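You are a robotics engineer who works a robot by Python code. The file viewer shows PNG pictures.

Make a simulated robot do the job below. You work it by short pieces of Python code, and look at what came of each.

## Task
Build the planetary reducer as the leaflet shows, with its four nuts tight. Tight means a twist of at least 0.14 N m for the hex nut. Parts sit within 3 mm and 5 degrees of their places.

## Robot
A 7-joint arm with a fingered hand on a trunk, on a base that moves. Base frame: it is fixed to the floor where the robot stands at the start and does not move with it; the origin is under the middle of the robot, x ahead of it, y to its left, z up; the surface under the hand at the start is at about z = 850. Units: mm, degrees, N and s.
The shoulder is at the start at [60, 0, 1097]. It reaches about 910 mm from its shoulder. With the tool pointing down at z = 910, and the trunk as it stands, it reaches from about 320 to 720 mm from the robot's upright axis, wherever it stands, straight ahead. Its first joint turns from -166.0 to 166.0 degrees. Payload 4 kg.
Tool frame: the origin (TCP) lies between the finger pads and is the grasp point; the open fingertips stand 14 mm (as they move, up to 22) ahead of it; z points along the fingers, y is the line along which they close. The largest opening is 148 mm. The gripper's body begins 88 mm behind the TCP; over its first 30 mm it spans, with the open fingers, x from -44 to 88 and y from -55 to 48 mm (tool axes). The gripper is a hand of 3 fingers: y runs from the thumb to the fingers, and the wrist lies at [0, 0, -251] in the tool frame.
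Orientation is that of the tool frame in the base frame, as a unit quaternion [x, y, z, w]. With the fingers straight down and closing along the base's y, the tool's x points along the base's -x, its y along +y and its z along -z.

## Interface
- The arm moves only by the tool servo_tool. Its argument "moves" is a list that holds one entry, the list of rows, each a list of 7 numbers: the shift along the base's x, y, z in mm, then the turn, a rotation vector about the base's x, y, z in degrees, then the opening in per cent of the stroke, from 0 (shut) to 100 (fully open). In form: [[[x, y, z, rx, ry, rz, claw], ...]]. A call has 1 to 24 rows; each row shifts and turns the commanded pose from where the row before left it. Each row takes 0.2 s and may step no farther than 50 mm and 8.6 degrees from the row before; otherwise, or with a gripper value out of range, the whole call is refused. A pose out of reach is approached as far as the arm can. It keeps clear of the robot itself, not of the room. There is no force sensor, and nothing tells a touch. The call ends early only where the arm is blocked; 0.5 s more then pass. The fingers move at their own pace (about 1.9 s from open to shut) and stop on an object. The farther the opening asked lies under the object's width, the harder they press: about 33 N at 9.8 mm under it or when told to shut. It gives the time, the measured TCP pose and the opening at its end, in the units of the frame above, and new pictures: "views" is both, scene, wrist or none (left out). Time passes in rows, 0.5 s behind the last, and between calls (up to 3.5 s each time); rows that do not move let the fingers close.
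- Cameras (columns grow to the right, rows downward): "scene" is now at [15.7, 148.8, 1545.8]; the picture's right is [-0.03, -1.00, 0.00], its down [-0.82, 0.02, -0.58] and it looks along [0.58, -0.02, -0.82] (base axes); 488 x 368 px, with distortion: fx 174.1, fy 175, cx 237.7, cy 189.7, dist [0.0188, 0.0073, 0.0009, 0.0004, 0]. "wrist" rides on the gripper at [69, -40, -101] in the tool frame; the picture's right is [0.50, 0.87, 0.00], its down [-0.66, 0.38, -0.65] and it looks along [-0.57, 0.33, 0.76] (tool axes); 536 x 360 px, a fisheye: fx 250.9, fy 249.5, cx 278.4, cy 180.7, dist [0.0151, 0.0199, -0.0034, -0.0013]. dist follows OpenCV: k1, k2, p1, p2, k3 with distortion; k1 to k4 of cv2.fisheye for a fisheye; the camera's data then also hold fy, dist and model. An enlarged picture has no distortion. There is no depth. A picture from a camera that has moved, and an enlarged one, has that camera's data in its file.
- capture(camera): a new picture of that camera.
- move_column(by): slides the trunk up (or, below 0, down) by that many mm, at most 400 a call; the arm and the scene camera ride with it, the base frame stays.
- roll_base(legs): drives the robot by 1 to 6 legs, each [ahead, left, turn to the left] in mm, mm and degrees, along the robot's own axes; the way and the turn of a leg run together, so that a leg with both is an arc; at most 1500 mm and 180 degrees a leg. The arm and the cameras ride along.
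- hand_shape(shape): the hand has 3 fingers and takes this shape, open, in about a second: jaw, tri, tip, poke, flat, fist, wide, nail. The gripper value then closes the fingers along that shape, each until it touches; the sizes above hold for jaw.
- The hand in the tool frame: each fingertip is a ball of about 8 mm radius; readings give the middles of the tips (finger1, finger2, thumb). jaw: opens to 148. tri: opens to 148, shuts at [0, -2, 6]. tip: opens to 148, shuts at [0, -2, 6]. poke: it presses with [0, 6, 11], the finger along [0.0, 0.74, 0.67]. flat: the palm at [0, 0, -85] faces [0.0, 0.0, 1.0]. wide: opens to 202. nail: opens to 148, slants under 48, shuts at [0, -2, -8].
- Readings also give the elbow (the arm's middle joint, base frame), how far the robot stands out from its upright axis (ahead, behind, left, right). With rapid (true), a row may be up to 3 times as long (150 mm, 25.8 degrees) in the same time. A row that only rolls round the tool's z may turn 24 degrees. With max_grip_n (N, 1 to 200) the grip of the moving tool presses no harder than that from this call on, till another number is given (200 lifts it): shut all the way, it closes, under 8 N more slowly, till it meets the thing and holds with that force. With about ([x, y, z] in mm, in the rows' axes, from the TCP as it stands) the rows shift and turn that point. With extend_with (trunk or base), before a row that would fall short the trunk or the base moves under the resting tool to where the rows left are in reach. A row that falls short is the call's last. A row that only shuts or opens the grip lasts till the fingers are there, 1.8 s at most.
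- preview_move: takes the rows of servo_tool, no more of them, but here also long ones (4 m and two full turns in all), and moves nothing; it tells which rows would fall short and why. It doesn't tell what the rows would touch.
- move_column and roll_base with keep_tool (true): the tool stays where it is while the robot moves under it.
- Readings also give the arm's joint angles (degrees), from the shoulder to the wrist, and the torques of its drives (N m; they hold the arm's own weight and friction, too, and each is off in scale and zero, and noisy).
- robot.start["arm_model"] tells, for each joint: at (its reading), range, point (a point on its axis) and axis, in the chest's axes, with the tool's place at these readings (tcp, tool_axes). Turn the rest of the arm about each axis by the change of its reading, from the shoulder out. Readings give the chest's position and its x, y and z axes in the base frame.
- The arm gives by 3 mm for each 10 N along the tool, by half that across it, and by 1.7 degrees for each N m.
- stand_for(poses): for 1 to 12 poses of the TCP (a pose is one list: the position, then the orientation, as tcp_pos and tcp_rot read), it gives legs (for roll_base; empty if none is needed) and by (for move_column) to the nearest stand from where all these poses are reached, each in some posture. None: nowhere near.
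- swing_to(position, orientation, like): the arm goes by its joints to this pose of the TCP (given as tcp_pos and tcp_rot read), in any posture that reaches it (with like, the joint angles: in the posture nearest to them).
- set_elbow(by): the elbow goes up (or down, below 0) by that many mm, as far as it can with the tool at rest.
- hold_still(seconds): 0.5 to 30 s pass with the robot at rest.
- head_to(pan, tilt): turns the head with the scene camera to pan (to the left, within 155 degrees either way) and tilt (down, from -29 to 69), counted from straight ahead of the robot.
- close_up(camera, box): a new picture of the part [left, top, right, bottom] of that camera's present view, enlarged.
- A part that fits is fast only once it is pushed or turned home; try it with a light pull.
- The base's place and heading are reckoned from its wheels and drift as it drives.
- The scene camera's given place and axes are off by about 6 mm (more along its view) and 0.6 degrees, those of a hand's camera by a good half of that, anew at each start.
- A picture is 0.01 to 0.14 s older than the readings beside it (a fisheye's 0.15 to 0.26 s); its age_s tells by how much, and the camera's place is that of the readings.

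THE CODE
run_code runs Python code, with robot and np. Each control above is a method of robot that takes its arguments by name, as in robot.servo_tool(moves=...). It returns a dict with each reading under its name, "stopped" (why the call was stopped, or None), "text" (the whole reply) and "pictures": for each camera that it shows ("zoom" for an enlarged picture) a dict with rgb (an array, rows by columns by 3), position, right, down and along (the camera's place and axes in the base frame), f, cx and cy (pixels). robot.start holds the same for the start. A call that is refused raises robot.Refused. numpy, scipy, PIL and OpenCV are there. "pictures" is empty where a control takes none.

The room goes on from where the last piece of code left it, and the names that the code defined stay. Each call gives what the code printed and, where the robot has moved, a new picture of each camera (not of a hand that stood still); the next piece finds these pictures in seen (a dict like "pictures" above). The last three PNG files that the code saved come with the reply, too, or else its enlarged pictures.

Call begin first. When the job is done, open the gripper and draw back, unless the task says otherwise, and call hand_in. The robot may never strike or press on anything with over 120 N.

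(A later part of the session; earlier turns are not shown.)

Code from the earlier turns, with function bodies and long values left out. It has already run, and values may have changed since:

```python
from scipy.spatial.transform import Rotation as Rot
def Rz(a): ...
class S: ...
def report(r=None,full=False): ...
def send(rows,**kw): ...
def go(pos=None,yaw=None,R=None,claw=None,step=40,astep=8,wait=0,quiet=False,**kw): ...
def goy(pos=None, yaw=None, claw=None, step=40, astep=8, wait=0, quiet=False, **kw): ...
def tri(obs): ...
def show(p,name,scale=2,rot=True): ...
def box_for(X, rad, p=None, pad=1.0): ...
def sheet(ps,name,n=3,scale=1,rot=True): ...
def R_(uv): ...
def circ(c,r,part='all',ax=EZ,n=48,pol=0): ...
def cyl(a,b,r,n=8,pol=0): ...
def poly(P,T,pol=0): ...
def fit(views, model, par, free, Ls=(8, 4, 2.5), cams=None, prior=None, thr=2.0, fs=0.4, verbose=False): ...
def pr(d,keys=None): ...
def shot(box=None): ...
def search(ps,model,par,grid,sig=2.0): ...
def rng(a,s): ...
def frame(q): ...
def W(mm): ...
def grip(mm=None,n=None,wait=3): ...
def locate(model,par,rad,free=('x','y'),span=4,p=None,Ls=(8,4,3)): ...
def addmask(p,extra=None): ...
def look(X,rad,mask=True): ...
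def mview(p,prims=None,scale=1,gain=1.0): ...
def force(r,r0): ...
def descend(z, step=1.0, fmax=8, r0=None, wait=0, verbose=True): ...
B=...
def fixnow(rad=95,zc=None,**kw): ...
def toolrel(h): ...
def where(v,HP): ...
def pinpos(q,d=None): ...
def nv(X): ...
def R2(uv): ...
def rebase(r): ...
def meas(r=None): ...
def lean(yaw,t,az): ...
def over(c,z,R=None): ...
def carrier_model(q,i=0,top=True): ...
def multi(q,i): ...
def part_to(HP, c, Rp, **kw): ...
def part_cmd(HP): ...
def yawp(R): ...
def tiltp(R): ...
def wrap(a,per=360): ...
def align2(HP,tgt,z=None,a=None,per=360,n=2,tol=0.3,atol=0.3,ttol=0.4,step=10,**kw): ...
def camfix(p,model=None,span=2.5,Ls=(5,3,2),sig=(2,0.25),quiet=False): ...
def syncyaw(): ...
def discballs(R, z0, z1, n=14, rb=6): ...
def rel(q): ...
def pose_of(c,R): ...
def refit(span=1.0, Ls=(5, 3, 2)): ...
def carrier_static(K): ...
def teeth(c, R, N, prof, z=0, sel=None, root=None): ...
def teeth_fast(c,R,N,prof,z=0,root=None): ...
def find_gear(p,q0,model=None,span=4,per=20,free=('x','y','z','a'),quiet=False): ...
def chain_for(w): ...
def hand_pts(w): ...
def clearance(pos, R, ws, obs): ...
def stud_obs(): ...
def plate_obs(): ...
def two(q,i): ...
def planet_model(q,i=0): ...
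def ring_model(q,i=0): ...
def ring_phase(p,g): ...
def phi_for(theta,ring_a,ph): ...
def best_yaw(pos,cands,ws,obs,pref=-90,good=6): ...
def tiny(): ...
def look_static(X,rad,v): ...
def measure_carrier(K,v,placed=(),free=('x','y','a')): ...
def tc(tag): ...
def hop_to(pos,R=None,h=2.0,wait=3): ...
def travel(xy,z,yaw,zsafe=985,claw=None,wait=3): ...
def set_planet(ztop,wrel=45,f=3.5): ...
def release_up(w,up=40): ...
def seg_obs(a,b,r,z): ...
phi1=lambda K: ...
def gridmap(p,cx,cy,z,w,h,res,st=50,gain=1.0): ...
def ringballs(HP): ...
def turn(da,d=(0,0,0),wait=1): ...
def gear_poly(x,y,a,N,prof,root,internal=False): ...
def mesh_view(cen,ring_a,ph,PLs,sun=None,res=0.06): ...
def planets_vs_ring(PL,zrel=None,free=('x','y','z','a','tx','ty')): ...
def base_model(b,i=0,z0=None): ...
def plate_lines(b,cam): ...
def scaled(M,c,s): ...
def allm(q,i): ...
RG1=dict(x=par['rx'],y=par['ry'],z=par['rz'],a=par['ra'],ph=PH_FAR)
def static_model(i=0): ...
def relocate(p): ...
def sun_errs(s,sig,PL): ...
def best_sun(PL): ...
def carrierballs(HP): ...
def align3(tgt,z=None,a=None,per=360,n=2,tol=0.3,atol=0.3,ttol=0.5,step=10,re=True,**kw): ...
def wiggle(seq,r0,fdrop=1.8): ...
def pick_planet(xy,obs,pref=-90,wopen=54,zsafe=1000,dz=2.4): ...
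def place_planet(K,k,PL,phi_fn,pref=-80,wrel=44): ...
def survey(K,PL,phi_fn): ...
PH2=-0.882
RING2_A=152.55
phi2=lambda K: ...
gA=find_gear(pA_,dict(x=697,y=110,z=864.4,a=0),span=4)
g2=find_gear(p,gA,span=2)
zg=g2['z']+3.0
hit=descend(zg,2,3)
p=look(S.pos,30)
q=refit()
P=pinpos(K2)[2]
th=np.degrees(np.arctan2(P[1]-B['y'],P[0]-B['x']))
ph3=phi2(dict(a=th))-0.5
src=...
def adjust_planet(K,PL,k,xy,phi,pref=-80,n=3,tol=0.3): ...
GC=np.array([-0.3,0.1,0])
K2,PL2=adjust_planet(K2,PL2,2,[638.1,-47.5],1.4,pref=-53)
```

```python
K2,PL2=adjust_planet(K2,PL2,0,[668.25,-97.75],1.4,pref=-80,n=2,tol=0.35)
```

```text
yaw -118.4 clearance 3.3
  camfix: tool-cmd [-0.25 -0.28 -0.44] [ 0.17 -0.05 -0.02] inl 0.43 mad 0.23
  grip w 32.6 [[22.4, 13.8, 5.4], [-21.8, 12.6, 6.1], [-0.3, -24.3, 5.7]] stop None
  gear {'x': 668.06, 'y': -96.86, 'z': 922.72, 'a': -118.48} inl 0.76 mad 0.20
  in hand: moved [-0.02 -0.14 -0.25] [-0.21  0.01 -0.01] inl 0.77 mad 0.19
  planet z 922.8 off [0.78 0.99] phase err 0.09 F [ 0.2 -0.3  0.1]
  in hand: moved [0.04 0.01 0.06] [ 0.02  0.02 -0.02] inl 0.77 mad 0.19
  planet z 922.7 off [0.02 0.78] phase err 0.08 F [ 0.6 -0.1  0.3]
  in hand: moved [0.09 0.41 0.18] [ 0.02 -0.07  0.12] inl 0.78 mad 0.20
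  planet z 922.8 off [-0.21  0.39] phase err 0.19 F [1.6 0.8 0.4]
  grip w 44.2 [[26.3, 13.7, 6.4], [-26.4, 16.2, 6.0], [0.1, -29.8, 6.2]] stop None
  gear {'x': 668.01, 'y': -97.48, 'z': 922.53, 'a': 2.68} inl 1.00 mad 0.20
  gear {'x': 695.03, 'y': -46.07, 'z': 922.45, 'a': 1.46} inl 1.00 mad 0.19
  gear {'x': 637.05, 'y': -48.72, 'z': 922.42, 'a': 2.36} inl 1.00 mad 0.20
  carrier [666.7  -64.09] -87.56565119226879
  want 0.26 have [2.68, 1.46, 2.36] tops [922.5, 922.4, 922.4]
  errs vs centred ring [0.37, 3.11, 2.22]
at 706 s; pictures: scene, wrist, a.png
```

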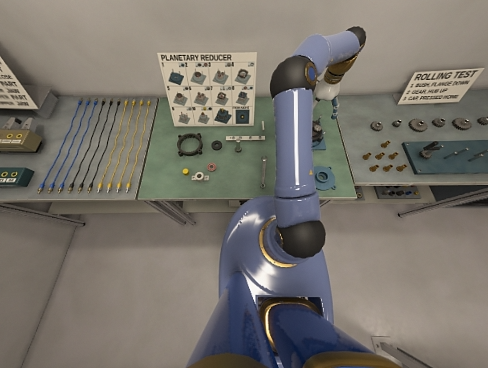

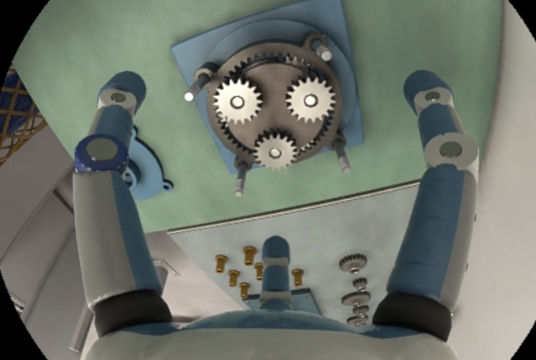

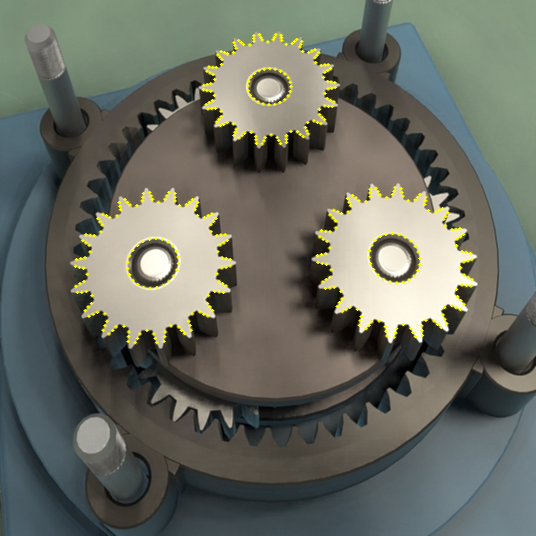

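```python
S.ph=PH2
travel([440,479.6],918,-5.65,zsafe=1020,claw=W(142)); report(full=True)
g1,p=locate(ring_model,dict(x=440,y=479.6,z=874,a=-20.65,ph=PH2),82,free=('x','y','z','a'),Ls=(5,3,2))
yp=g1['a']+15
goy(over(g1,892),yaw=yp,step=12,wait=1,quiet=True); r0=S.last
hit=descend(g1['z']-4,3.5,4,r0=r0,verbose=False)
assert not hit
go(wait=2,quiet=True)
g2,p=locate(ring_model,g1,82,free=('x','y','z','a'),Ls=(5,3,2),span=3)
assert np.hypot(g2['x']-g1['x'],g2['y']-g1['y'])<3
r0=S.last; zrel=g2['z']-S.pos[2]
grip(130,25); grip(None,25)
go(S.pos+[0,0,5],step=2.5,wait=1,quiet=True); go(S.pos+[0,0,20],step=7,wait=3); print(force(S.last,r0))
S.H=dict(model=ring_model,rad=82,free=('x','y','z','a','tx','ty'),HP=toolrel(dict(x=0,y=0,z=zrel-1,a=g2['a'])))
q=refit(span=2.5); pr(q)
show(mview(S.H['p'],ring_model(q),gain=1.6),'a.png',1)
```

```text
t=712 cmd [440.  479.6 918. ] yaw -5.6 | err [ 1.2   0.45 -0.4 ] [-0.1   0.23 -0.31] | w 141.5 | stop None
  q [-54.3, 65.4, -35.0, 55.8, 34.5, 67.7, -42.9] tau [-0.02, -20.83, -3.34, -4.92, 0.1, 0.03, 0.05] elbow [220.3, 263.0, 1264.9] chest [45.3, -51.0, 1152.0] 
  tips [[67.5, 38.9, 6.7], [-68.1, 39.0, 5.7], [0.3, -79.1, 6.0]]
  locate {'x': 439.19, 'y': 479.81, 'z': 874.14, 'a': -20.47} inl 0.95 mad 0.21
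  locate {'x': 438.65, 'y': 479.87, 'z': 872.85, 'a': -20.8} inl 0.92 mad 0.22
  grip w 131.0 [[65.3, 35.9, 5.9], [-62.6, 36.9, 7.2], [-0.5, -73.4, 5.7]] stop None
  grip w 115.5 [[56.7, 32.1, 5.9], [-56.9, 32.0, 6.0], [-0.3, -64.6, 6.6]] stop None
t=723 cmd [438.89 479.74 895.14] yaw -5.5 | err [0.12 2.01 0.76] [-0.11  0.12 -0.03] | w 108.5 | stop None
[-0.05  0.08 -9.04]
  in hand: moved [-0.88 -0.12 -0.58] [-0.   -0.    0.65] inl 0.85 mad 0.22
{'x': 438.0, 'y': 479.62, 'z': 896.26, 'a': -20.15, 'tx': -0.0, 'ty': -0.0}
at 723 s; pictures: scene, wrist, a.png
```

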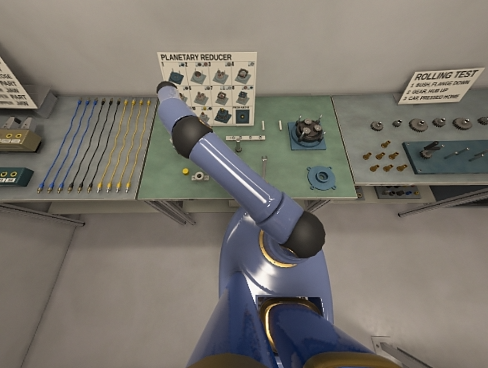

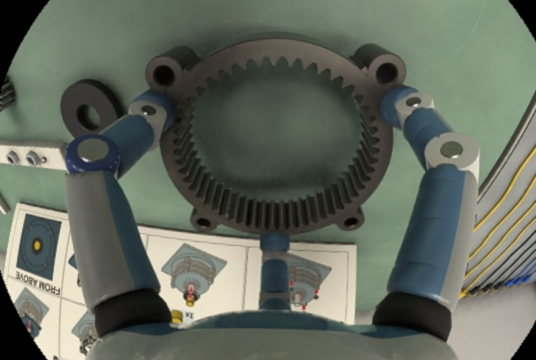

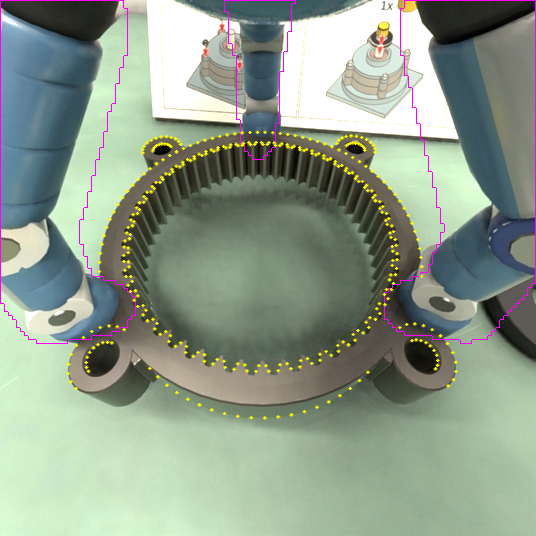

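```python
go(S.pos+[-10,-3,115],step=20,quiet=True)
goy([500,150,1010],yaw=-100,step=25,astep=6,quiet=True)
yt=S.yaw+wrap(RING2_A-yawp(part_cmd(S.H['HP'])[1])); print(yt)
goy([B['x'],B['y'],1005],yaw=yt,step=25,astep=6,wait=3); report(full=True)
S.heldballs=ringballs(S.H['HP'])
tg2=np.array([667.05,-64.3])
v,c,R=align3(tg2,a=RING2_A,n=1,zc=915)
v,c,R=align3(tg2,z=976.5,a=RING2_A+0.05,n=3,tol=0.35,atol=0.25,ttol=0.4,zc=915)
show(mview(v,static_model()),'a.png',1.3)
```

```text
-192.76758315823503
t=733 cmd [ 667.25  -64.44 1005.  ] yaw 167.2 | err [2.75 1.09 0.7 ] [ 0.19 -0.37 -0.09] | w 108.5 | stop None
t=733 cmd [ 667.25  -64.44 1005.  ] yaw 167.2 | err [2.75 1.09 0.7 ] [ 0.19 -0.37 -0.09] | w 108.5 | stop None
  q [-13.5, 64.0, -70.9, 73.1, 59.7, 81.0, 67.9] tau [-0.1, -22.28, -9.06, -4.46, 0.17, -0.09, 0.0] elbow [381.5, 101.2, 1290.8] chest [45.6, -50.8, 1151.6] 
  tips [[54.0, 33.2, 5.8], [-54.2, 30.9, 6.3], [-0.4, -60.4, 6.2]]
  in hand: moved [ 0.   -1.2  -0.58] [ 0.01 -0.05  0.02] inl 0.83 mad 0.18
  part z 1006.05 off [ 2.76 -0.53] tilt [ 0.22 -0.22] yaw 152.31 err -0.24 tool-cmd [1.68 0.81 0.52] inl 0.68 mad 0.23
  part z 1005.80 off [-0.02 -0.33] tilt [-0.41  0.16] yaw 152.34 err -0.21 tool-cmd [1.32 0.54 0.26] inl 0.75 mad 0.24
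  in hand: moved [-0.03  0.   -0.01] [-0.02  0.    0.05] inl 0.87 mad 0.17
  part z 976.71 off [-1.35  0.47] tilt [-0.73  0.03] yaw 152.64 err 0.04 tool-cmd [0.01 1.34 0.21] inl 0.49 mad 0.29
  part z 976.90 off [-0.03  0.75] tilt [ 0.23 -0.05] yaw 152.67 err 0.07 tool-cmd [0.31 1.97 0.41] inl 0.47 mad 0.31
  part z 977.03 off [-0.47  0.45] tilt [ 0.2  -0.01] yaw 152.67 err 0.07 tool-cmd [-0.16  2.07  0.53] inl 0.50 mad 0.29
  part z 977.25 off [-0.09  0.16] tilt [0.33 0.01] yaw 152.59 err -0.01 tool-cmd [-0.01  2.    0.77] inl 0.49 mad 0.31
at 741 s; pictures: scene, wrist, a.png
```

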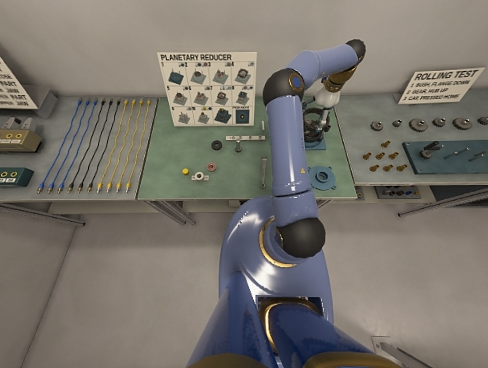

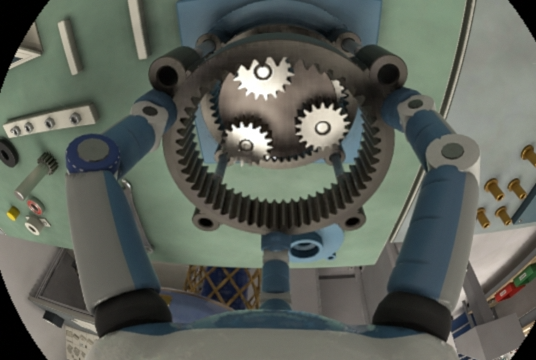

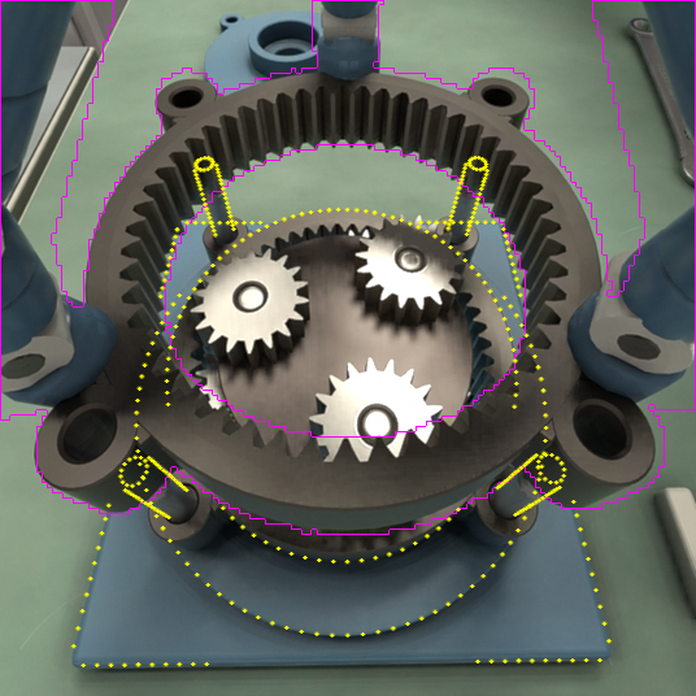

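```python
go(S.pos+[0,0,-2],wait=2,quiet=True); r0=S.last
z0=S.pos[2]
hit=descend(z0-10,2,5,r0=r0,verbose=False); print(hit,force(S.last,r0))
if not hit: hit=descend(z0-26.5,4,5,r0=r0,verbose=False); print(hit,force(S.last,r0))
go(wait=3,quiet=True)
v,c,R=align3(tg2,a=RING2_A,n=0,zc=915)
def planets_vs_ring(PL,zt,free=('x','y','z','a')):
    q=S.H['q']; out=[]; ims=[]
    off=np.array([q['x']-c[0],q['y']-c[1],q['z']-c[2]])
    for g in PL:
        pp=shot(box_for([g['x']+off[0],g['y']+off[1],zt+off[2]],26)); addmask(pp,S.heldballs)
        gg=find_gear(pp,dict(g,x=g['x']+off[0],y=g['y']+off[1],z=zt+off[2],tx=0,ty=0),span=1.4,free=free); out.append(gg)
    return q,out
q,PLr=planets_vs_ring(PL2,922.6,('x','y','z','a','tx','ty'))
m=mesh_view([q['x'],q['y']],q['a'],PH2,PLr); sheet(m,'b.png',scale=0.7)
```

```text
False [ 0.26 -0.06  0.6 ]
False [1.34 0.65 0.59]
  in hand: moved [-0.02 -0.06 -0.16] [-0.15  0.17  0.18] inl 0.83 mad 0.18
  part z 948.59 off [-0.3  -0.27] tilt [0.18 0.15] yaw 152.85 err 0.30 tool-cmd [-0.21  1.64  0.76] inl 0.27 mad 0.26
  gear {'x': 667.56, 'y': -98.87, 'z': 922.16, 'a': 3.07, 'tx': -0.35, 'ty': 0.22} inl 0.94 mad 0.22
  gear {'x': 694.3, 'y': -47.08, 'z': 921.59, 'a': 1.77, 'tx': -0.09, 'ty': 0.27} inl 0.61 mad 0.21
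  gear {'x': 636.2, 'y': -50.16, 'z': 922.02, 'a': 2.77, 'tx': -0.36, 'ty': 0.16} inl 0.97 mad 0.26
  theta -88.93 r 32.67 err -0.59 deg overlap 0.00 mm2
  theta 34.97 r 33.38 err 5.26 deg overlap 4.83 mm2
  theta 152.44 r 34.69 err 1.62 deg overlap 3.06 mm2
at 751 s; pictures: scene, wrist, b.png
```

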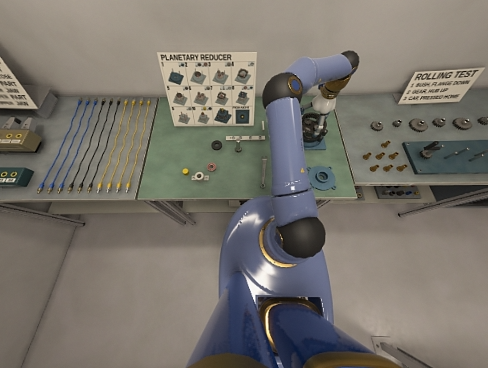

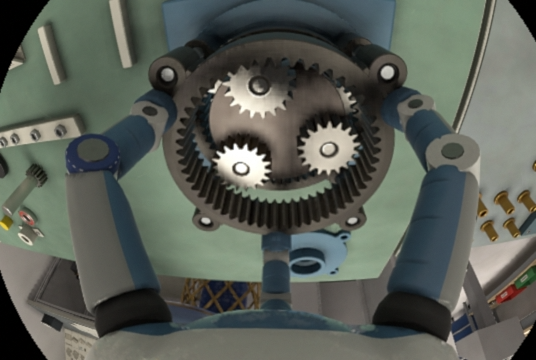

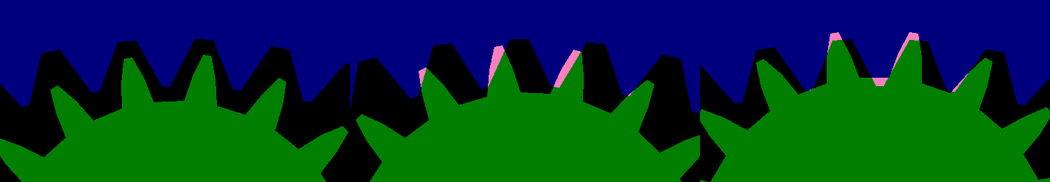

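```python
hop_to(S.pos+[-0.7,0.7,0]); print(force(S.last,r0))
q=refit(); q,PLr=planets_vs_ring(PL2,922.6,('x','y','z','a','tx','ty'))
m=mesh_view([q['x'],q['y']],q['a'],PH2,PLr)
hit=descend(S.pos[2]-8,1.3,5,r0=r0)
go(wait=2,quiet=True)
v,c,R=align3(tg2,a=RING2_A,n=0,zc=915)
q,PLr=planets_vs_ring(PL2,922.6,('x','y','z','a','tx','ty'))
m+=mesh_view([q['x'],q['y']],q['a'],PH2,PLr); sheet(m,'b.png',scale=0.7)
```

```text
[ 1.52 -0.59  0.91]
  in hand: moved [ 0.02 -0.1  -0.06] [ 0.03 -0.04  0.04] inl 0.82 mad 0.19
  gear {'x': 666.95, 'y': -98.43, 'z': 922.32, 'a': 3.11, 'tx': -0.37, 'ty': 0.27} inl 0.91 mad 0.24
  gear {'x': 693.67, 'y': -46.58, 'z': 921.78, 'a': 1.87, 'tx': -0.26, 'ty': 0.2} inl 0.61 mad 0.20
  gear {'x': 635.41, 'y': -49.69, 'z': 921.98, 'a': 2.8, 'tx': -0.34, 'ty': 0.19} inl 0.95 mad 0.27
  theta -88.81 r 32.83 err -0.43 deg overlap 0.00 mm2
  theta 34.77 r 33.36 err 4.89 deg overlap 3.75 mm2
  theta 152.70 r 34.72 err 2.02 deg overlap 4.36 mm2
   z 946.2 err [-0.5   0.6   0.13] F [ 2.  -1.5  1.8] w 108.0
   z 944.9 err [-0.5   0.5   1.03] F [ 2.  -0.5  3.8] w 107.9
   z 943.6 err [0.5  1.1  2.43] F [ 2.5 -0.1  4.5] w 107.9
   z 942.3 err [1.9  1.1  1.63] F [2.4 0.7 5. ] w 107.9
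  in hand: moved [-0.04  0.01  0.1 ] [ 0.2  -0.31  0.03] inl 0.81 mad 0.19
  part z 944.36 off [1.58 0.55] tilt [-0.08  0.38] yaw 152.60 err 0.05 tool-cmd [2.4  1.85 1.68] inl 0.23 mad 0.31
  gear {'x': 667.2, 'y': -98.09, 'z': 921.95, 'a': 2.42, 'tx': -1.57, 'ty': 3.44} inl 0.79 mad 0.24
  gear {'x': 694.21, 'y': -46.45, 'z': 919.28, 'a': 1.87, 'tx': -2.71, 'ty': 5.48} inl 0.67 mad 0.16
  gear {'x': 636.18, 'y': -49.58, 'z': 922.57, 'a': 3.43, 'tx': -1.61, 'ty': 3.43} inl 0.77 mad 0.33
  theta -88.29 r 32.50 err -0.27 deg overlap 0.00 mm2
  theta 34.40 r 33.90 err 4.10 deg overlap 4.18 mm2
  theta 151.94 r 34.05 err 1.17 deg overlap 0.13 mm2
at 756 s; pictures: scene, wrist, b.png
```

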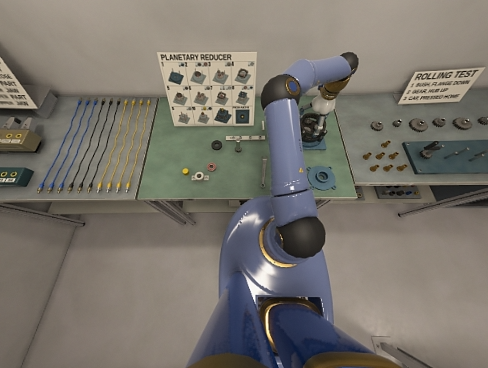

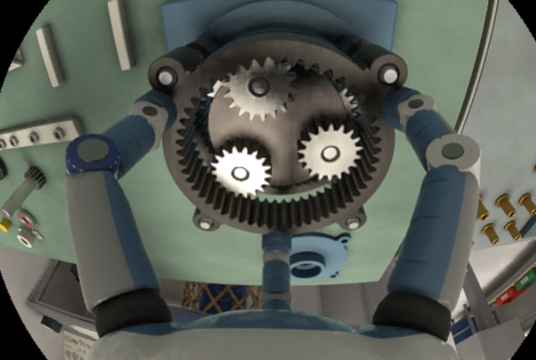

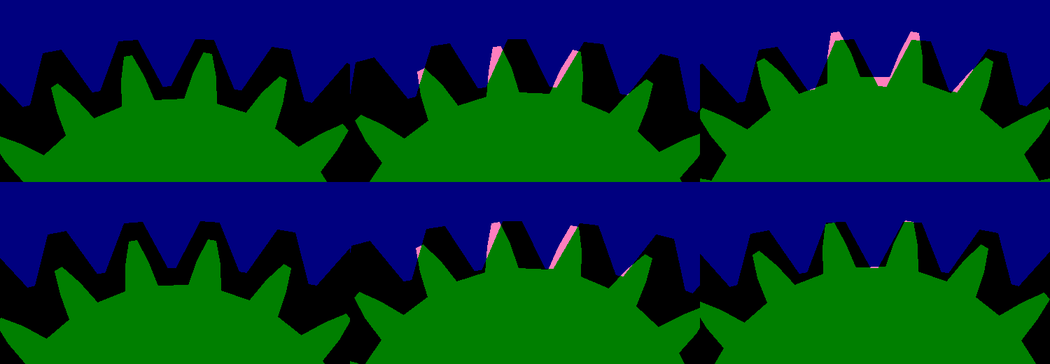

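```python
turn(0,(0,0,1.5),wait=1); print(force(S.last,r0))
turn(-1.2,(0.9,-1.4,0),wait=2); print(force(S.last,r0))
turn(0,(0,0,4.5),wait=1)
turn(1.0,(-0.9,1.4,0),wait=3); print(force(S.last,r0))
v,c,R=align3(tg2,a=RING2_A,n=0,zc=915)
q,PLr=planets_vs_ring(PL2,922.6,('x','y','z','a','tx','ty'))
m=mesh_view([q['x'],q['y']],q['a'],PH2,PLr); sheet(m,'b.png',scale=0.7)
print('centroid-ring',np.mean([[g['x']-q['x'],g['y']-q['y']] for g in PLr],0))
```

```text
[ 1.61 -1.18  3.05]
[0.57 1.53 3.53]
[ 0.85 -0.67 -0.21]
  in hand: moved [-0.01 -0.09 -0.23] [-0.23  0.34  0.11] inl 0.83 mad 0.19
  part z 949.65 off [-0.21 -0.15] tilt [-0.05  0.42] yaw 152.77 err 0.22 tool-cmd [0.63 1.24 1.2 ] inl 0.27 mad 0.22
  gear {'x': 666.05, 'y': -98.41, 'z': 921.6, 'a': 1.91, 'tx': -0.11, 'ty': -0.07} inl 0.96 mad 0.23
  gear {'x': 692.97, 'y': -47.32, 'z': 921.39, 'a': 1.48, 'tx': -0.04, 'ty': -0.23} inl 0.63 mad 0.18
  gear {'x': 635.37, 'y': -49.71, 'z': 921.46, 'a': 3.01, 'tx': -0.11, 'ty': -0.11} inl 0.98 mad 0.25
  theta -90.30 r 32.72 err -4.20 deg overlap 0.48 mm2
  theta 34.48 r 32.45 err 4.13 deg overlap 0.20 mm2
  theta 152.62 r 34.74 err 2.24 deg overlap 4.83 mm2
centroid-ring [-1.43  0.54]
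at 760 s; pictures: scene, wrist, b.png
```

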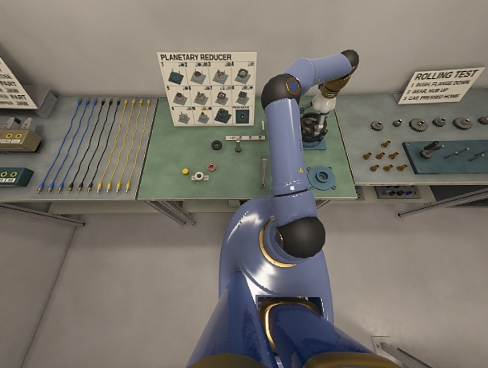

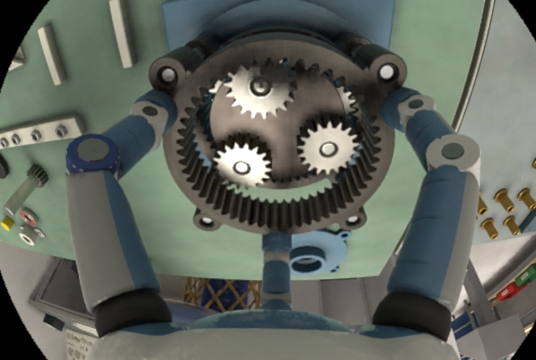

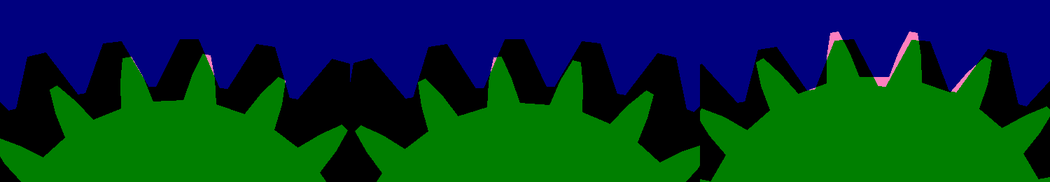

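```python
cc,Rc=part_cmd(S.H['HP']); Rn=Rot.from_rotvec([0,-0.4,-0.3],degrees=True).as_matrix()@Rc@S.H['HP'][1].T
hop_to(cc+[-1.2,1.1,-0.8]-Rn@S.H['HP'][0],Rn); print(force(S.last,r0))
v,c,R=align3(tg2,a=RING2_A,n=0,zc=915)
def rel_planets(bias=0.65):
    q,PLr=planets_vs_ring(PL2,922.6,('x','y','z','a','tx','ty')); az=np.radians(S.yaw+210)
    for g in PLr: g['x']+=bias*np.cos(az); g['y']+=bias*np.sin(az)
    m=mesh_view([q['x'],q['y']],q['a'],PH2,PLr); print('centroid-ring',np.mean([[g['x']-q['x'],g['y']-q['y']] for g in PLr],0)); return m
sheet(rel_planets(),'b.png',scale=0.7)
```

```text
[ 2.26 -1.51  1.79]
  in hand: moved [ 0.16 -0.09 -0.01] [-0.01 -0.01  0.04] inl 0.82 mad 0.18
  part z 949.01 off [-0.41  0.07] tilt [-0.25 -0.22] yaw 152.82 err 0.27 tool-cmd [1.45 0.45 1.36] inl 0.24 mad 0.28
  gear {'x': 664.96, 'y': -97.81, 'z': 921.08, 'a': 1.56, 'tx': 0.3, 'ty': 0.18} inl 0.93 mad 0.26
  gear {'x': 692.22, 'y': -46.84, 'z': 921.18, 'a': 1.14, 'tx': 0.31, 'ty': 0.01} inl 0.61 mad 0.21
  gear {'x': 634.71, 'y': -48.92, 'z': 921.61, 'a': 2.67, 'tx': 0.22, 'ty': 0.11} inl 0.97 mad 0.26
  theta -89.31 r 32.94 err -2.03 deg overlap 0.00 mm2
  theta 33.10 r 33.02 err 1.98 deg overlap 0.00 mm2
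  theta 151.89 r 33.84 err 1.29 deg overlap 0.00 mm2
centroid-ring [-0.6   0.35]
at 762 s; pictures: scene, wrist, b.png
```

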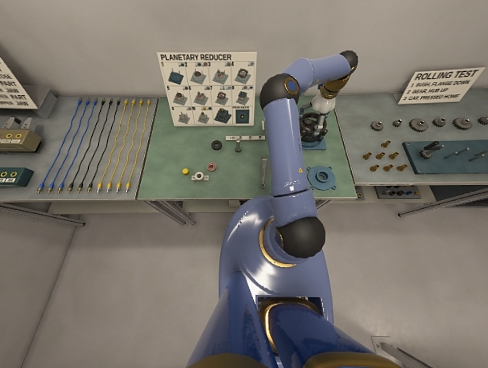

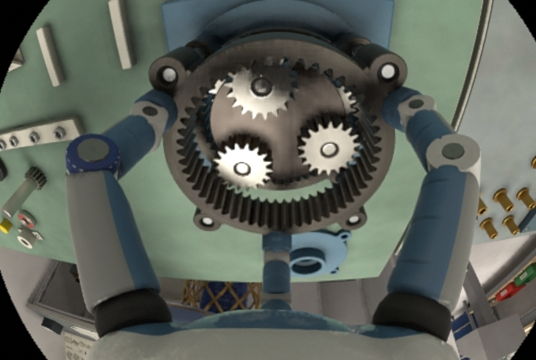

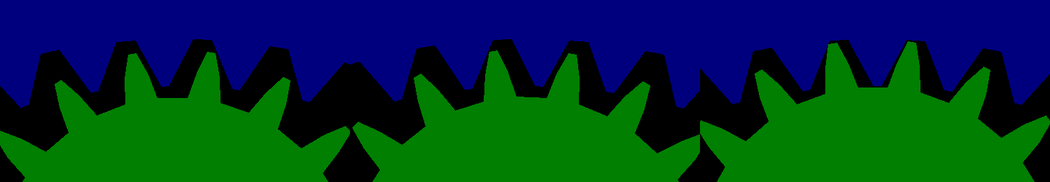

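```python
hit=descend(S.pos[2]-8,1.3,4.5,r0=r0)
go(wait=2,quiet=True)
v,c,R=align3(tg2,a=RING2_A,n=0,zc=915)
sheet(rel_planets(),'b.png',scale=0.7)
```

```text
z 946.2 err [1.59 1.3  1.53] F [ 2.2 -1.6  1.6] w 107.8
   z 944.9 err [1.59 1.   2.03] F [ 4.2 -2.   2.9] w 107.8
   z 943.6 err [1.49 0.4  1.43] F [ 2.8 -1.7  2.1] w 107.8
   z 942.3 err [2.29 0.9  1.03] F [ 2.6 -2.   1.5] w 107.8
   z 941.0 err [1.09 1.6  1.43] F [ 2.4 -2.   2.8] w 107.8
   z 939.7 err [1.09 0.7  1.73] F [ 2.3 -2.1  2.4] w 107.8
   z 939.5 err [1.09 0.7  2.03] F [ 2.3 -2.1  2.7] w 107.8
  in hand: moved [ 0.09 -0.03 -0.19] [ 0.13 -0.01  0.04] inl 0.78 mad 0.19
  part z 941.44 off [ 0.02 -0.32] tilt [0.01 0.01] yaw 152.83 err 0.28 tool-cmd [1.79 0.1  1.99] inl 0.23 mad 0.26
  gear {'x': 665.14, 'y': -97.85, 'z': 920.76, 'a': 1.56, 'tx': 0.21, 'ty': 0.12} inl 0.75 mad 0.24
  gear {'x': 692.44, 'y': -46.99, 'z': 920.87, 'a': 0.96, 'tx': 0.38, 'ty': 0.01} inl 0.63 mad 0.24
  gear {'x': 634.87, 'y': -48.87, 'z': 921.09, 'a': 2.47, 'tx': 0.23, 'ty': 0.1} inl 0.75 mad 0.30
  theta -89.16 r 32.95 err -1.85 deg overlap 0.00 mm2
  theta 32.81 r 33.06 err 1.16 deg overlap 0.00 mm2
  theta 151.71 r 33.82 err 0.65 deg overlap 0.00 mm2
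centroid-ring [-0.5   0.33]
at 768 s; pictures: scene, wrist, b.png
```

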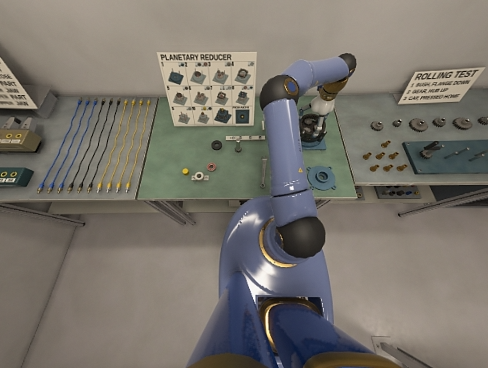

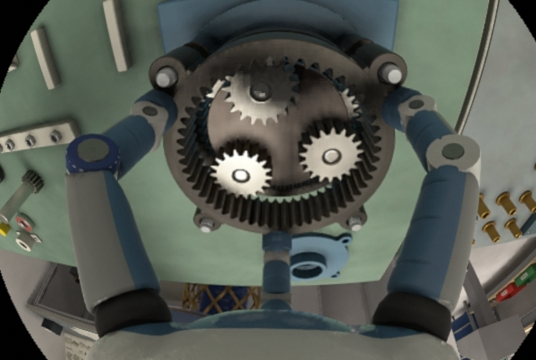

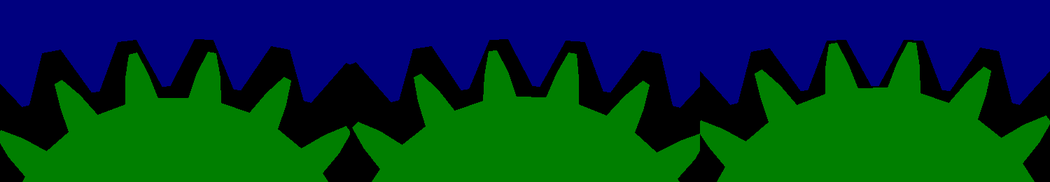

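```python
go(S.pos+[1.0,-0.8,-2],quiet=True)
hit=descend(923,2.0,6.5,r0=r0)
go(S.pos+[0,0,1],quiet=True)
grip(134); r1=S.last
go(S.pos+[0,0,10],step=5,quiet=True); print(force(S.last,r1)); go(S.pos+[0,0,60],step=15,quiet=True); S.heldballs=None
S.ztop=928
S.extra=lambda: [circ([RG1['x'],RG1['y'],RG1['z']-23.6],60.9,(-40,40),n=20)]
MV=[]
for yaw,d,z in ((-192.45,15,1010),(-100,25,1010),(-12.45,15,1010)):
    a=np.radians(yaw+30); goy([B['x']-d*np.cos(a),B['y']-d*np.sin(a),z],yaw=yaw,claw=100,wait=4,quiet=True); MV.append(fixnow(rad=105,zc=900))
def allm(q,i):
    M=base_model(B)+plate_lines(B,MV[i]['position'])+S.extra()
    r=dict(x=q['rx'],y=q['ry'],z=q['rz'],a=q['ra'],ph=PH2); m=ring_model(r); M+=m[:1]+m[2:]
    for k in range(3):
        g=dict(x=q['x%d'%k],y=q['y%d'%k],z=q['z%d'%k],a=q['a%d'%k]); M+=scaled(planet_model(g),frame(g)[0],q['ps'])
    return M
par=dict(rx=667,ry=-64.5,rz=928,ra=152.7,ps=1.0)
for k,g in enumerate(PL2):
    g=find_gear(MV[2],g,span=1.4); par.update({'x%d'%k:g['x'],'y%d'%k:g['y'],'z%d'%k:g['z'],'a%d'%k:g['a']})
par,MV2,info=fit(MV,allm,par,list(par),Ls=(3,2),cams=(1,0.15)); print({k:round(float(x),3) for k,x in par.items()}); print(info['inl'],info['mad'])
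show(mview(MV2[1],allm(par,1),gain=1.3),'a.png',1.5)
```

```text
z 935.5 err [0.99 0.4  1.23] F [ 1.8 -0.1  0. ] w 107.6
   z 933.5 err [0.79 0.4  0.13] F [ 1.6 -0.2  0.4] w 107.6
   z 931.5 err [0.49 1.6  0.13] F [ 1.6 -0.1  1.6] w 107.6
   z 929.5 err [1.09 1.3  0.73] F [1.6 0.3 1.4] w 107.6
   z 927.5 err [0.59 1.   1.53] F [-0.2  0.4  0.7] w 107.6
   z 925.5 err [0.49 0.8  4.23] F [ 1.4 -0.5 11.1] w 106.7
  grip w 134.6 [[65.1, 37.8, 6.3], [-65.3, 37.2, 6.2], [0.1, -74.7, 5.8]] stop None
[-0.4  -0.05  1.44]
  camfix: tool-cmd [0.06 1.27 0.08] [ 0.03 -0.22 -0.33] inl 0.78 mad 0.25
  camfix: tool-cmd [0.94 2.22 0.54] [-0.11 -0.05 -0.22] inl 0.79 mad 0.21
  camfix: tool-cmd [0.6  2.07 0.79] [ 0.15  0.05 -0.27] inl 0.80 mad 0.17
  gear {'x': 667.64, 'y': -96.93, 'z': 923.34, 'a': 1.52} inl 0.99 mad 0.17
  gear {'x': 694.5, 'y': -46.73, 'z': 924.09, 'a': 0.13} inl 0.98 mad 0.14
  gear {'x': 637.79, 'y': -48.26, 'z': 922.91, 'a': 2.76} inl 1.00 mad 0.16
{'rx': 666.691, 'ry': -64.552, 'rz': 927.82, 'ra': 152.627, 'ps': 0.999, 'x0': 667.407, 'y0': -96.88, 'z0': 923.862, 'a0': 1.504, 'x1': 694.619, 'y1': -46.655, 'z1': 923.876, 'a1': 0.155, 'x2': 637.512, 'y2': -48.449, 'z2': 923.841, 'a2': 2.824}
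[0.8939393939393939, 0.9015151515151515, 0.9081439393939394] [0.22189430864852025, 0.18238410832731672, 0.1975014641253524]
at 786 s; pictures: scene, wrist, a.png
```

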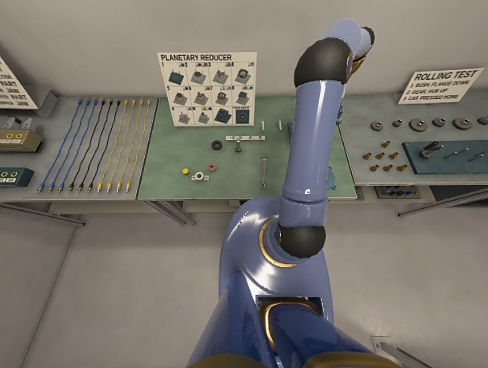

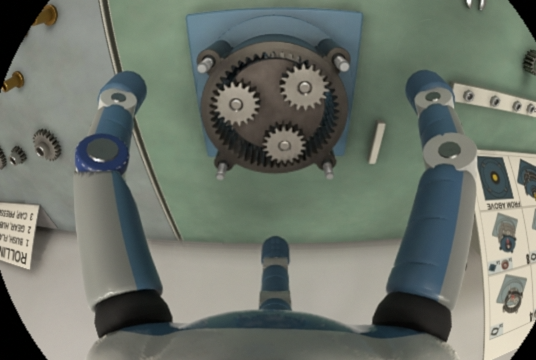

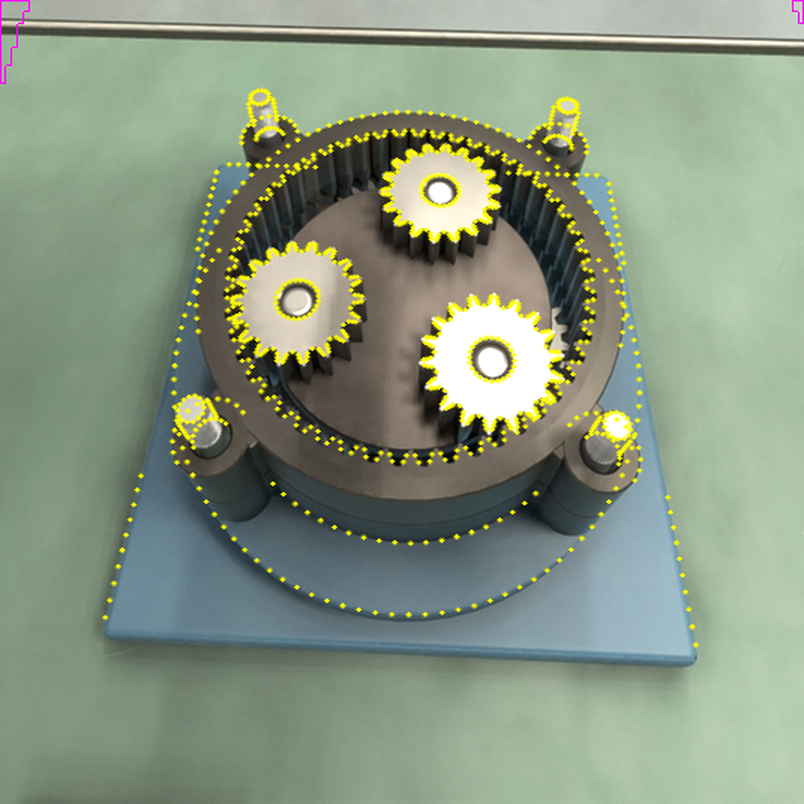

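```python
RG2=dict(x=par['rx'],y=par['ry'],z=par['rz'],a=par['ra'],ph=PH2)
PL2=[dict(x=par['x%d'%k],y=par['y%d'%k],z=par['z%d'%k],a=par['a%d'%k]) for k in range(3)]
S.pos=S.pos+[0.5,1.6,0.4]
S.extra=lambda: [circ([RG1['x'],RG1['y'],RG1['z']-23.6],60.9,(-40,40),n=20)]+ring_model(RG2)[:1]
VS=[]
travel([420,215],975,-12.45,zsafe=1010,claw=100); VS.append(look([487,241,895],62))
goy([500,300,985],yaw=-130,wait=4,quiet=True); VS.append(look([487,241,895],62))
goy([470,241,975],yaw=-30,wait=4,quiet=True); VS.append(look([487,241,885],50))
sheet(VS,'a.png')
```

```text
at 797 s; pictures: scene, wrist, a.png
```

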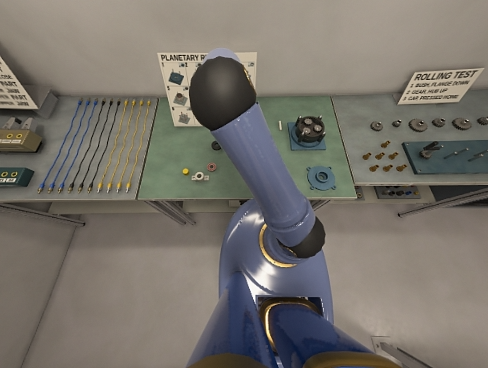

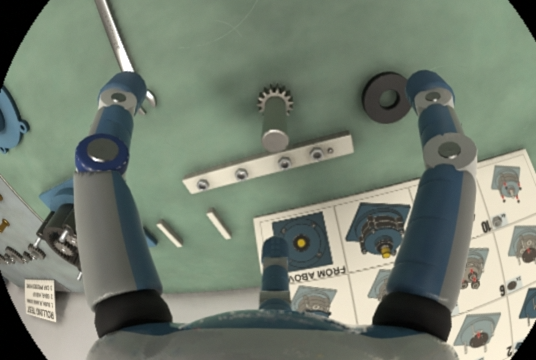

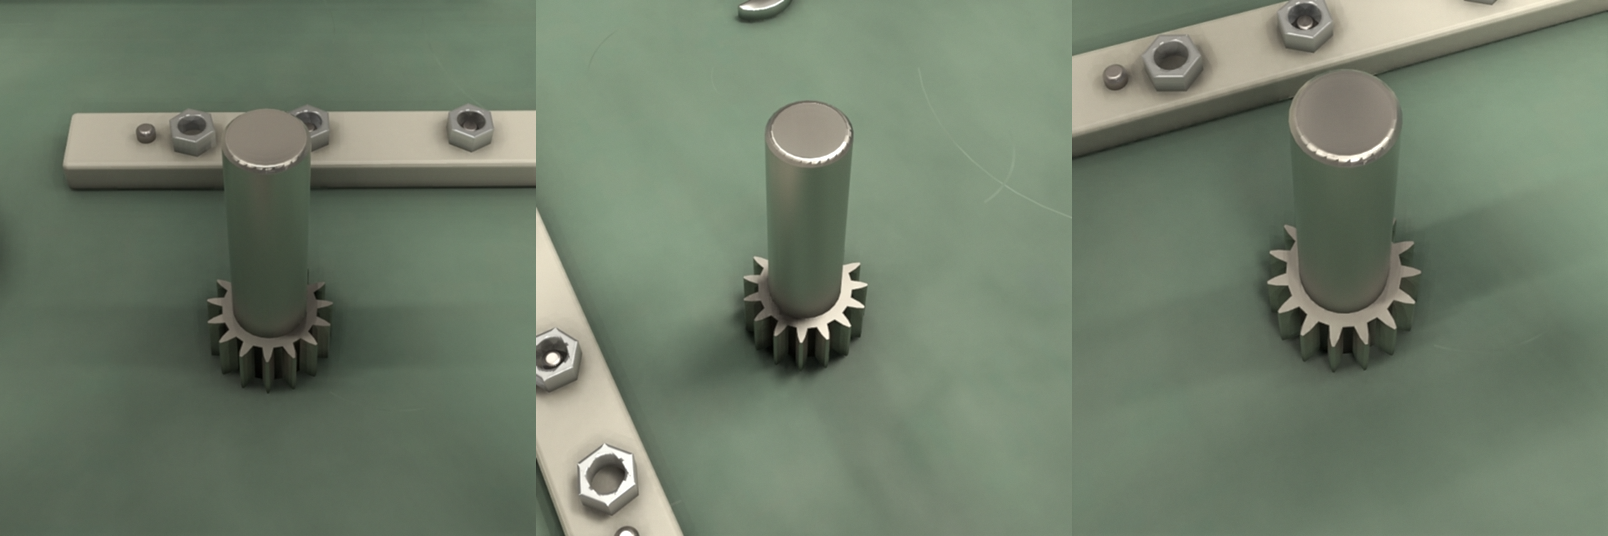

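```python
top,e=tri([(VS[0],R_((267,135))),(VS[1],R_((810-536,128))),(VS[2],R_((1345-1072,112)))]); print(top,e)
SD=dict(L=top[2]-864.4,rs=9.8,rt=8.7,ts=1.0)
def sun_model(q,i=0):
    d=dict(SD); d.update({k:q[k] for k in SD if k in q}); c,R=frame(q); ax=R[:,2]
    cam=S.suncam[i] if isinstance(S.suncam,list) else S.pos+S.R@S.ct
    t=teeth_fast(np.zeros(3),np.eye(3),15,[(13.0,1.2),(14.0,1.08),(15.0,0.88),(16.2,0.48)],0,12.6)
    dd=R.T@(cam-c); dd=dd[:2]/np.linalg.norm(dd[:2])
    key=q.get('sel_',None)
    sel=S.sunsel[i] if S.sunsel else slice(None)
    P=t['P'][sel]*d['ts']; T=t['T'][sel]
    return [poly(c+P@R.T,T@R.T),cyl(c+3*ax,c+(d['L']-3)*ax,d['rs'],n=20),circ(c,d['rs'],(-70,70),n=10,ax=ax),circ(c+d['L']*ax,d['rt'],n=24,ax=ax),circ(c+(d['L']-1.1)*ax,d['rs'],(-110,110),n=16,ax=ax)]
S.sunsel=None; S.suncam=None
SU=dict(x=top[0],y=top[1],z=864.4,a=0)
SU=search(VS,sun_model,SU,dict(a=np.arange(0,24,1.5),z=rng(2,1)),1.5)
SU,VS2,info=fit(VS,sun_model,dict(SU,**SD),['x','y','z','a','L','rs','rt','ts'],Ls=(5,3,2),cams=(0.8,0.05)); pr(SU); print(info['inl'])
SD.update({k:SU[k] for k in SD}); SU={k:SU[k] for k in 'xyza'}
im=mview(VS2[2],sun_model(SU))
goy([SU['x'],SU['y'],975],yaw=-42.45,claw=W(50),wait=6,quiet=True)
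goy([SU['x'],SU['y'],925],step=12,wait=3,quiet=True)
s1,p=locate(sun_model,SU,45,free=('x','y','z','a'),span=3,Ls=(5,3,2))
assert np.hypot(s1['x']-SU['x'],s1['y']-SU['y'])<4
sheet([im,mview(p,sun_model(s1))],'a.png')
```

```text
[485.58 240.21 929.6 ] [0.45, 0.5, 0.2]
{'x': 485.5, 'y': 240.46, 'z': 865.76, 'a': 3.9, 'L': 64.2, 'rs': 9.63, 'rt': 8.47, 'ts': 1.0}
[0.7435897435897436, 0.7538461538461538, 0.7076923076923077]
  locate {'x': 486.75, 'y': 241.07, 'z': 866.16, 'a': 3.96} inl 0.55 mad 0.21
at 801 s; pictures: scene, wrist, a.png
```

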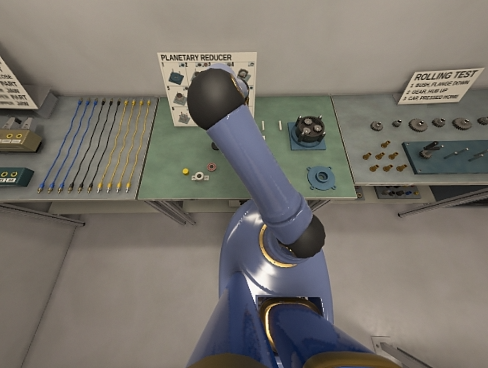

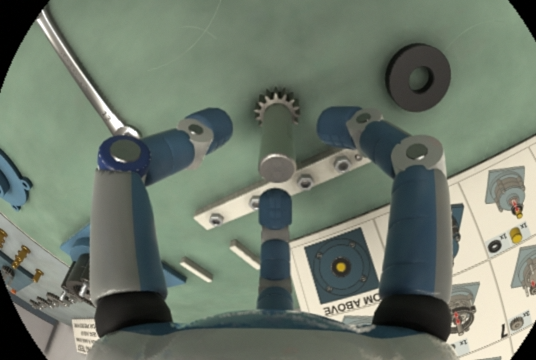

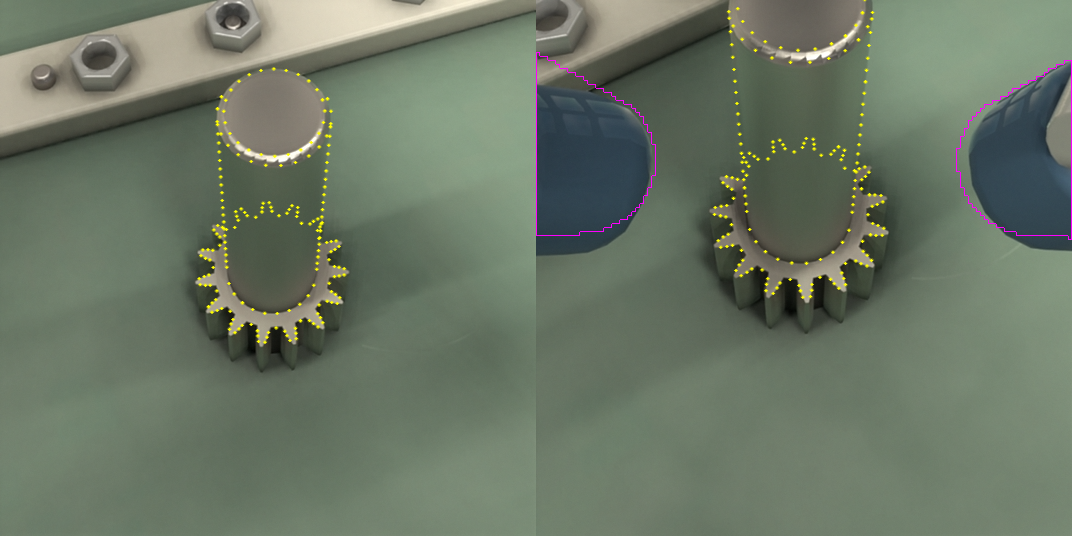

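```python
goy(over(s1,906),step=8,wait=3,quiet=True)
def look_sun(q): 
    p=shot(box_for([q['x'],q['y'],q['z']+26],40)); return addmask(p)
p=look_sun(s1); s2,p=locate(sun_model,s1,45,free=('x','y','z','a'),span=2,Ls=(5,3,2),p=p)
assert np.hypot(s2['x']-s1['x'],s2['y']-s1['y'])<3
hop_to(over(s2,906)); zrel=s2['z']-906
grip(30,15); grip(None,15)
go(S.pos+[0,0,6],step=3,wait=1,quiet=True); go(S.pos+[0,0,24],step=8,wait=3)
S.H=dict(model=sun_model,rad=40,dz=26,free=('x','y','z','a','tx','ty'),HP=toolrel(dict(x=0,y=0,z=zrel,a=s2['a'])))
q=refit(span=2.5); pr(q)
show(mview(S.H['p'],sun_model(q),gain=1.3),'a.png',1.4)
```

```text
locate {'x': 486.29, 'y': 240.53, 'z': 865.83, 'a': 3.97} inl 0.61 mad 0.23
  grip w 31.4 [[19.6, 11.5, 5.5], [-20.0, 11.1, 5.5], [-0.1, -23.0, 6.0]] stop None
  grip w 16.0 [[12.6, 6.8, 4.6], [-13.3, 6.6, 5.0], [-0.4, -15.6, 4.4]] stop None
t=810 cmd [486.   240.66 936.  ] yaw -42.5 | err [0.1  1.79 1.6 ] [ 0.08  0.21 -0.37] | w 16.0 | stop None
  in hand: moved [ 0.15 -0.42  0.04] [-0.3  -0.26 -0.14] inl 0.40 mad 0.29
{'x': 486.15, 'y': 240.24, 'z': 895.87, 'a': 3.83, 'tx': -0.3, 'ty': -0.26}
at 810 s; pictures: scene, wrist, a.png
```

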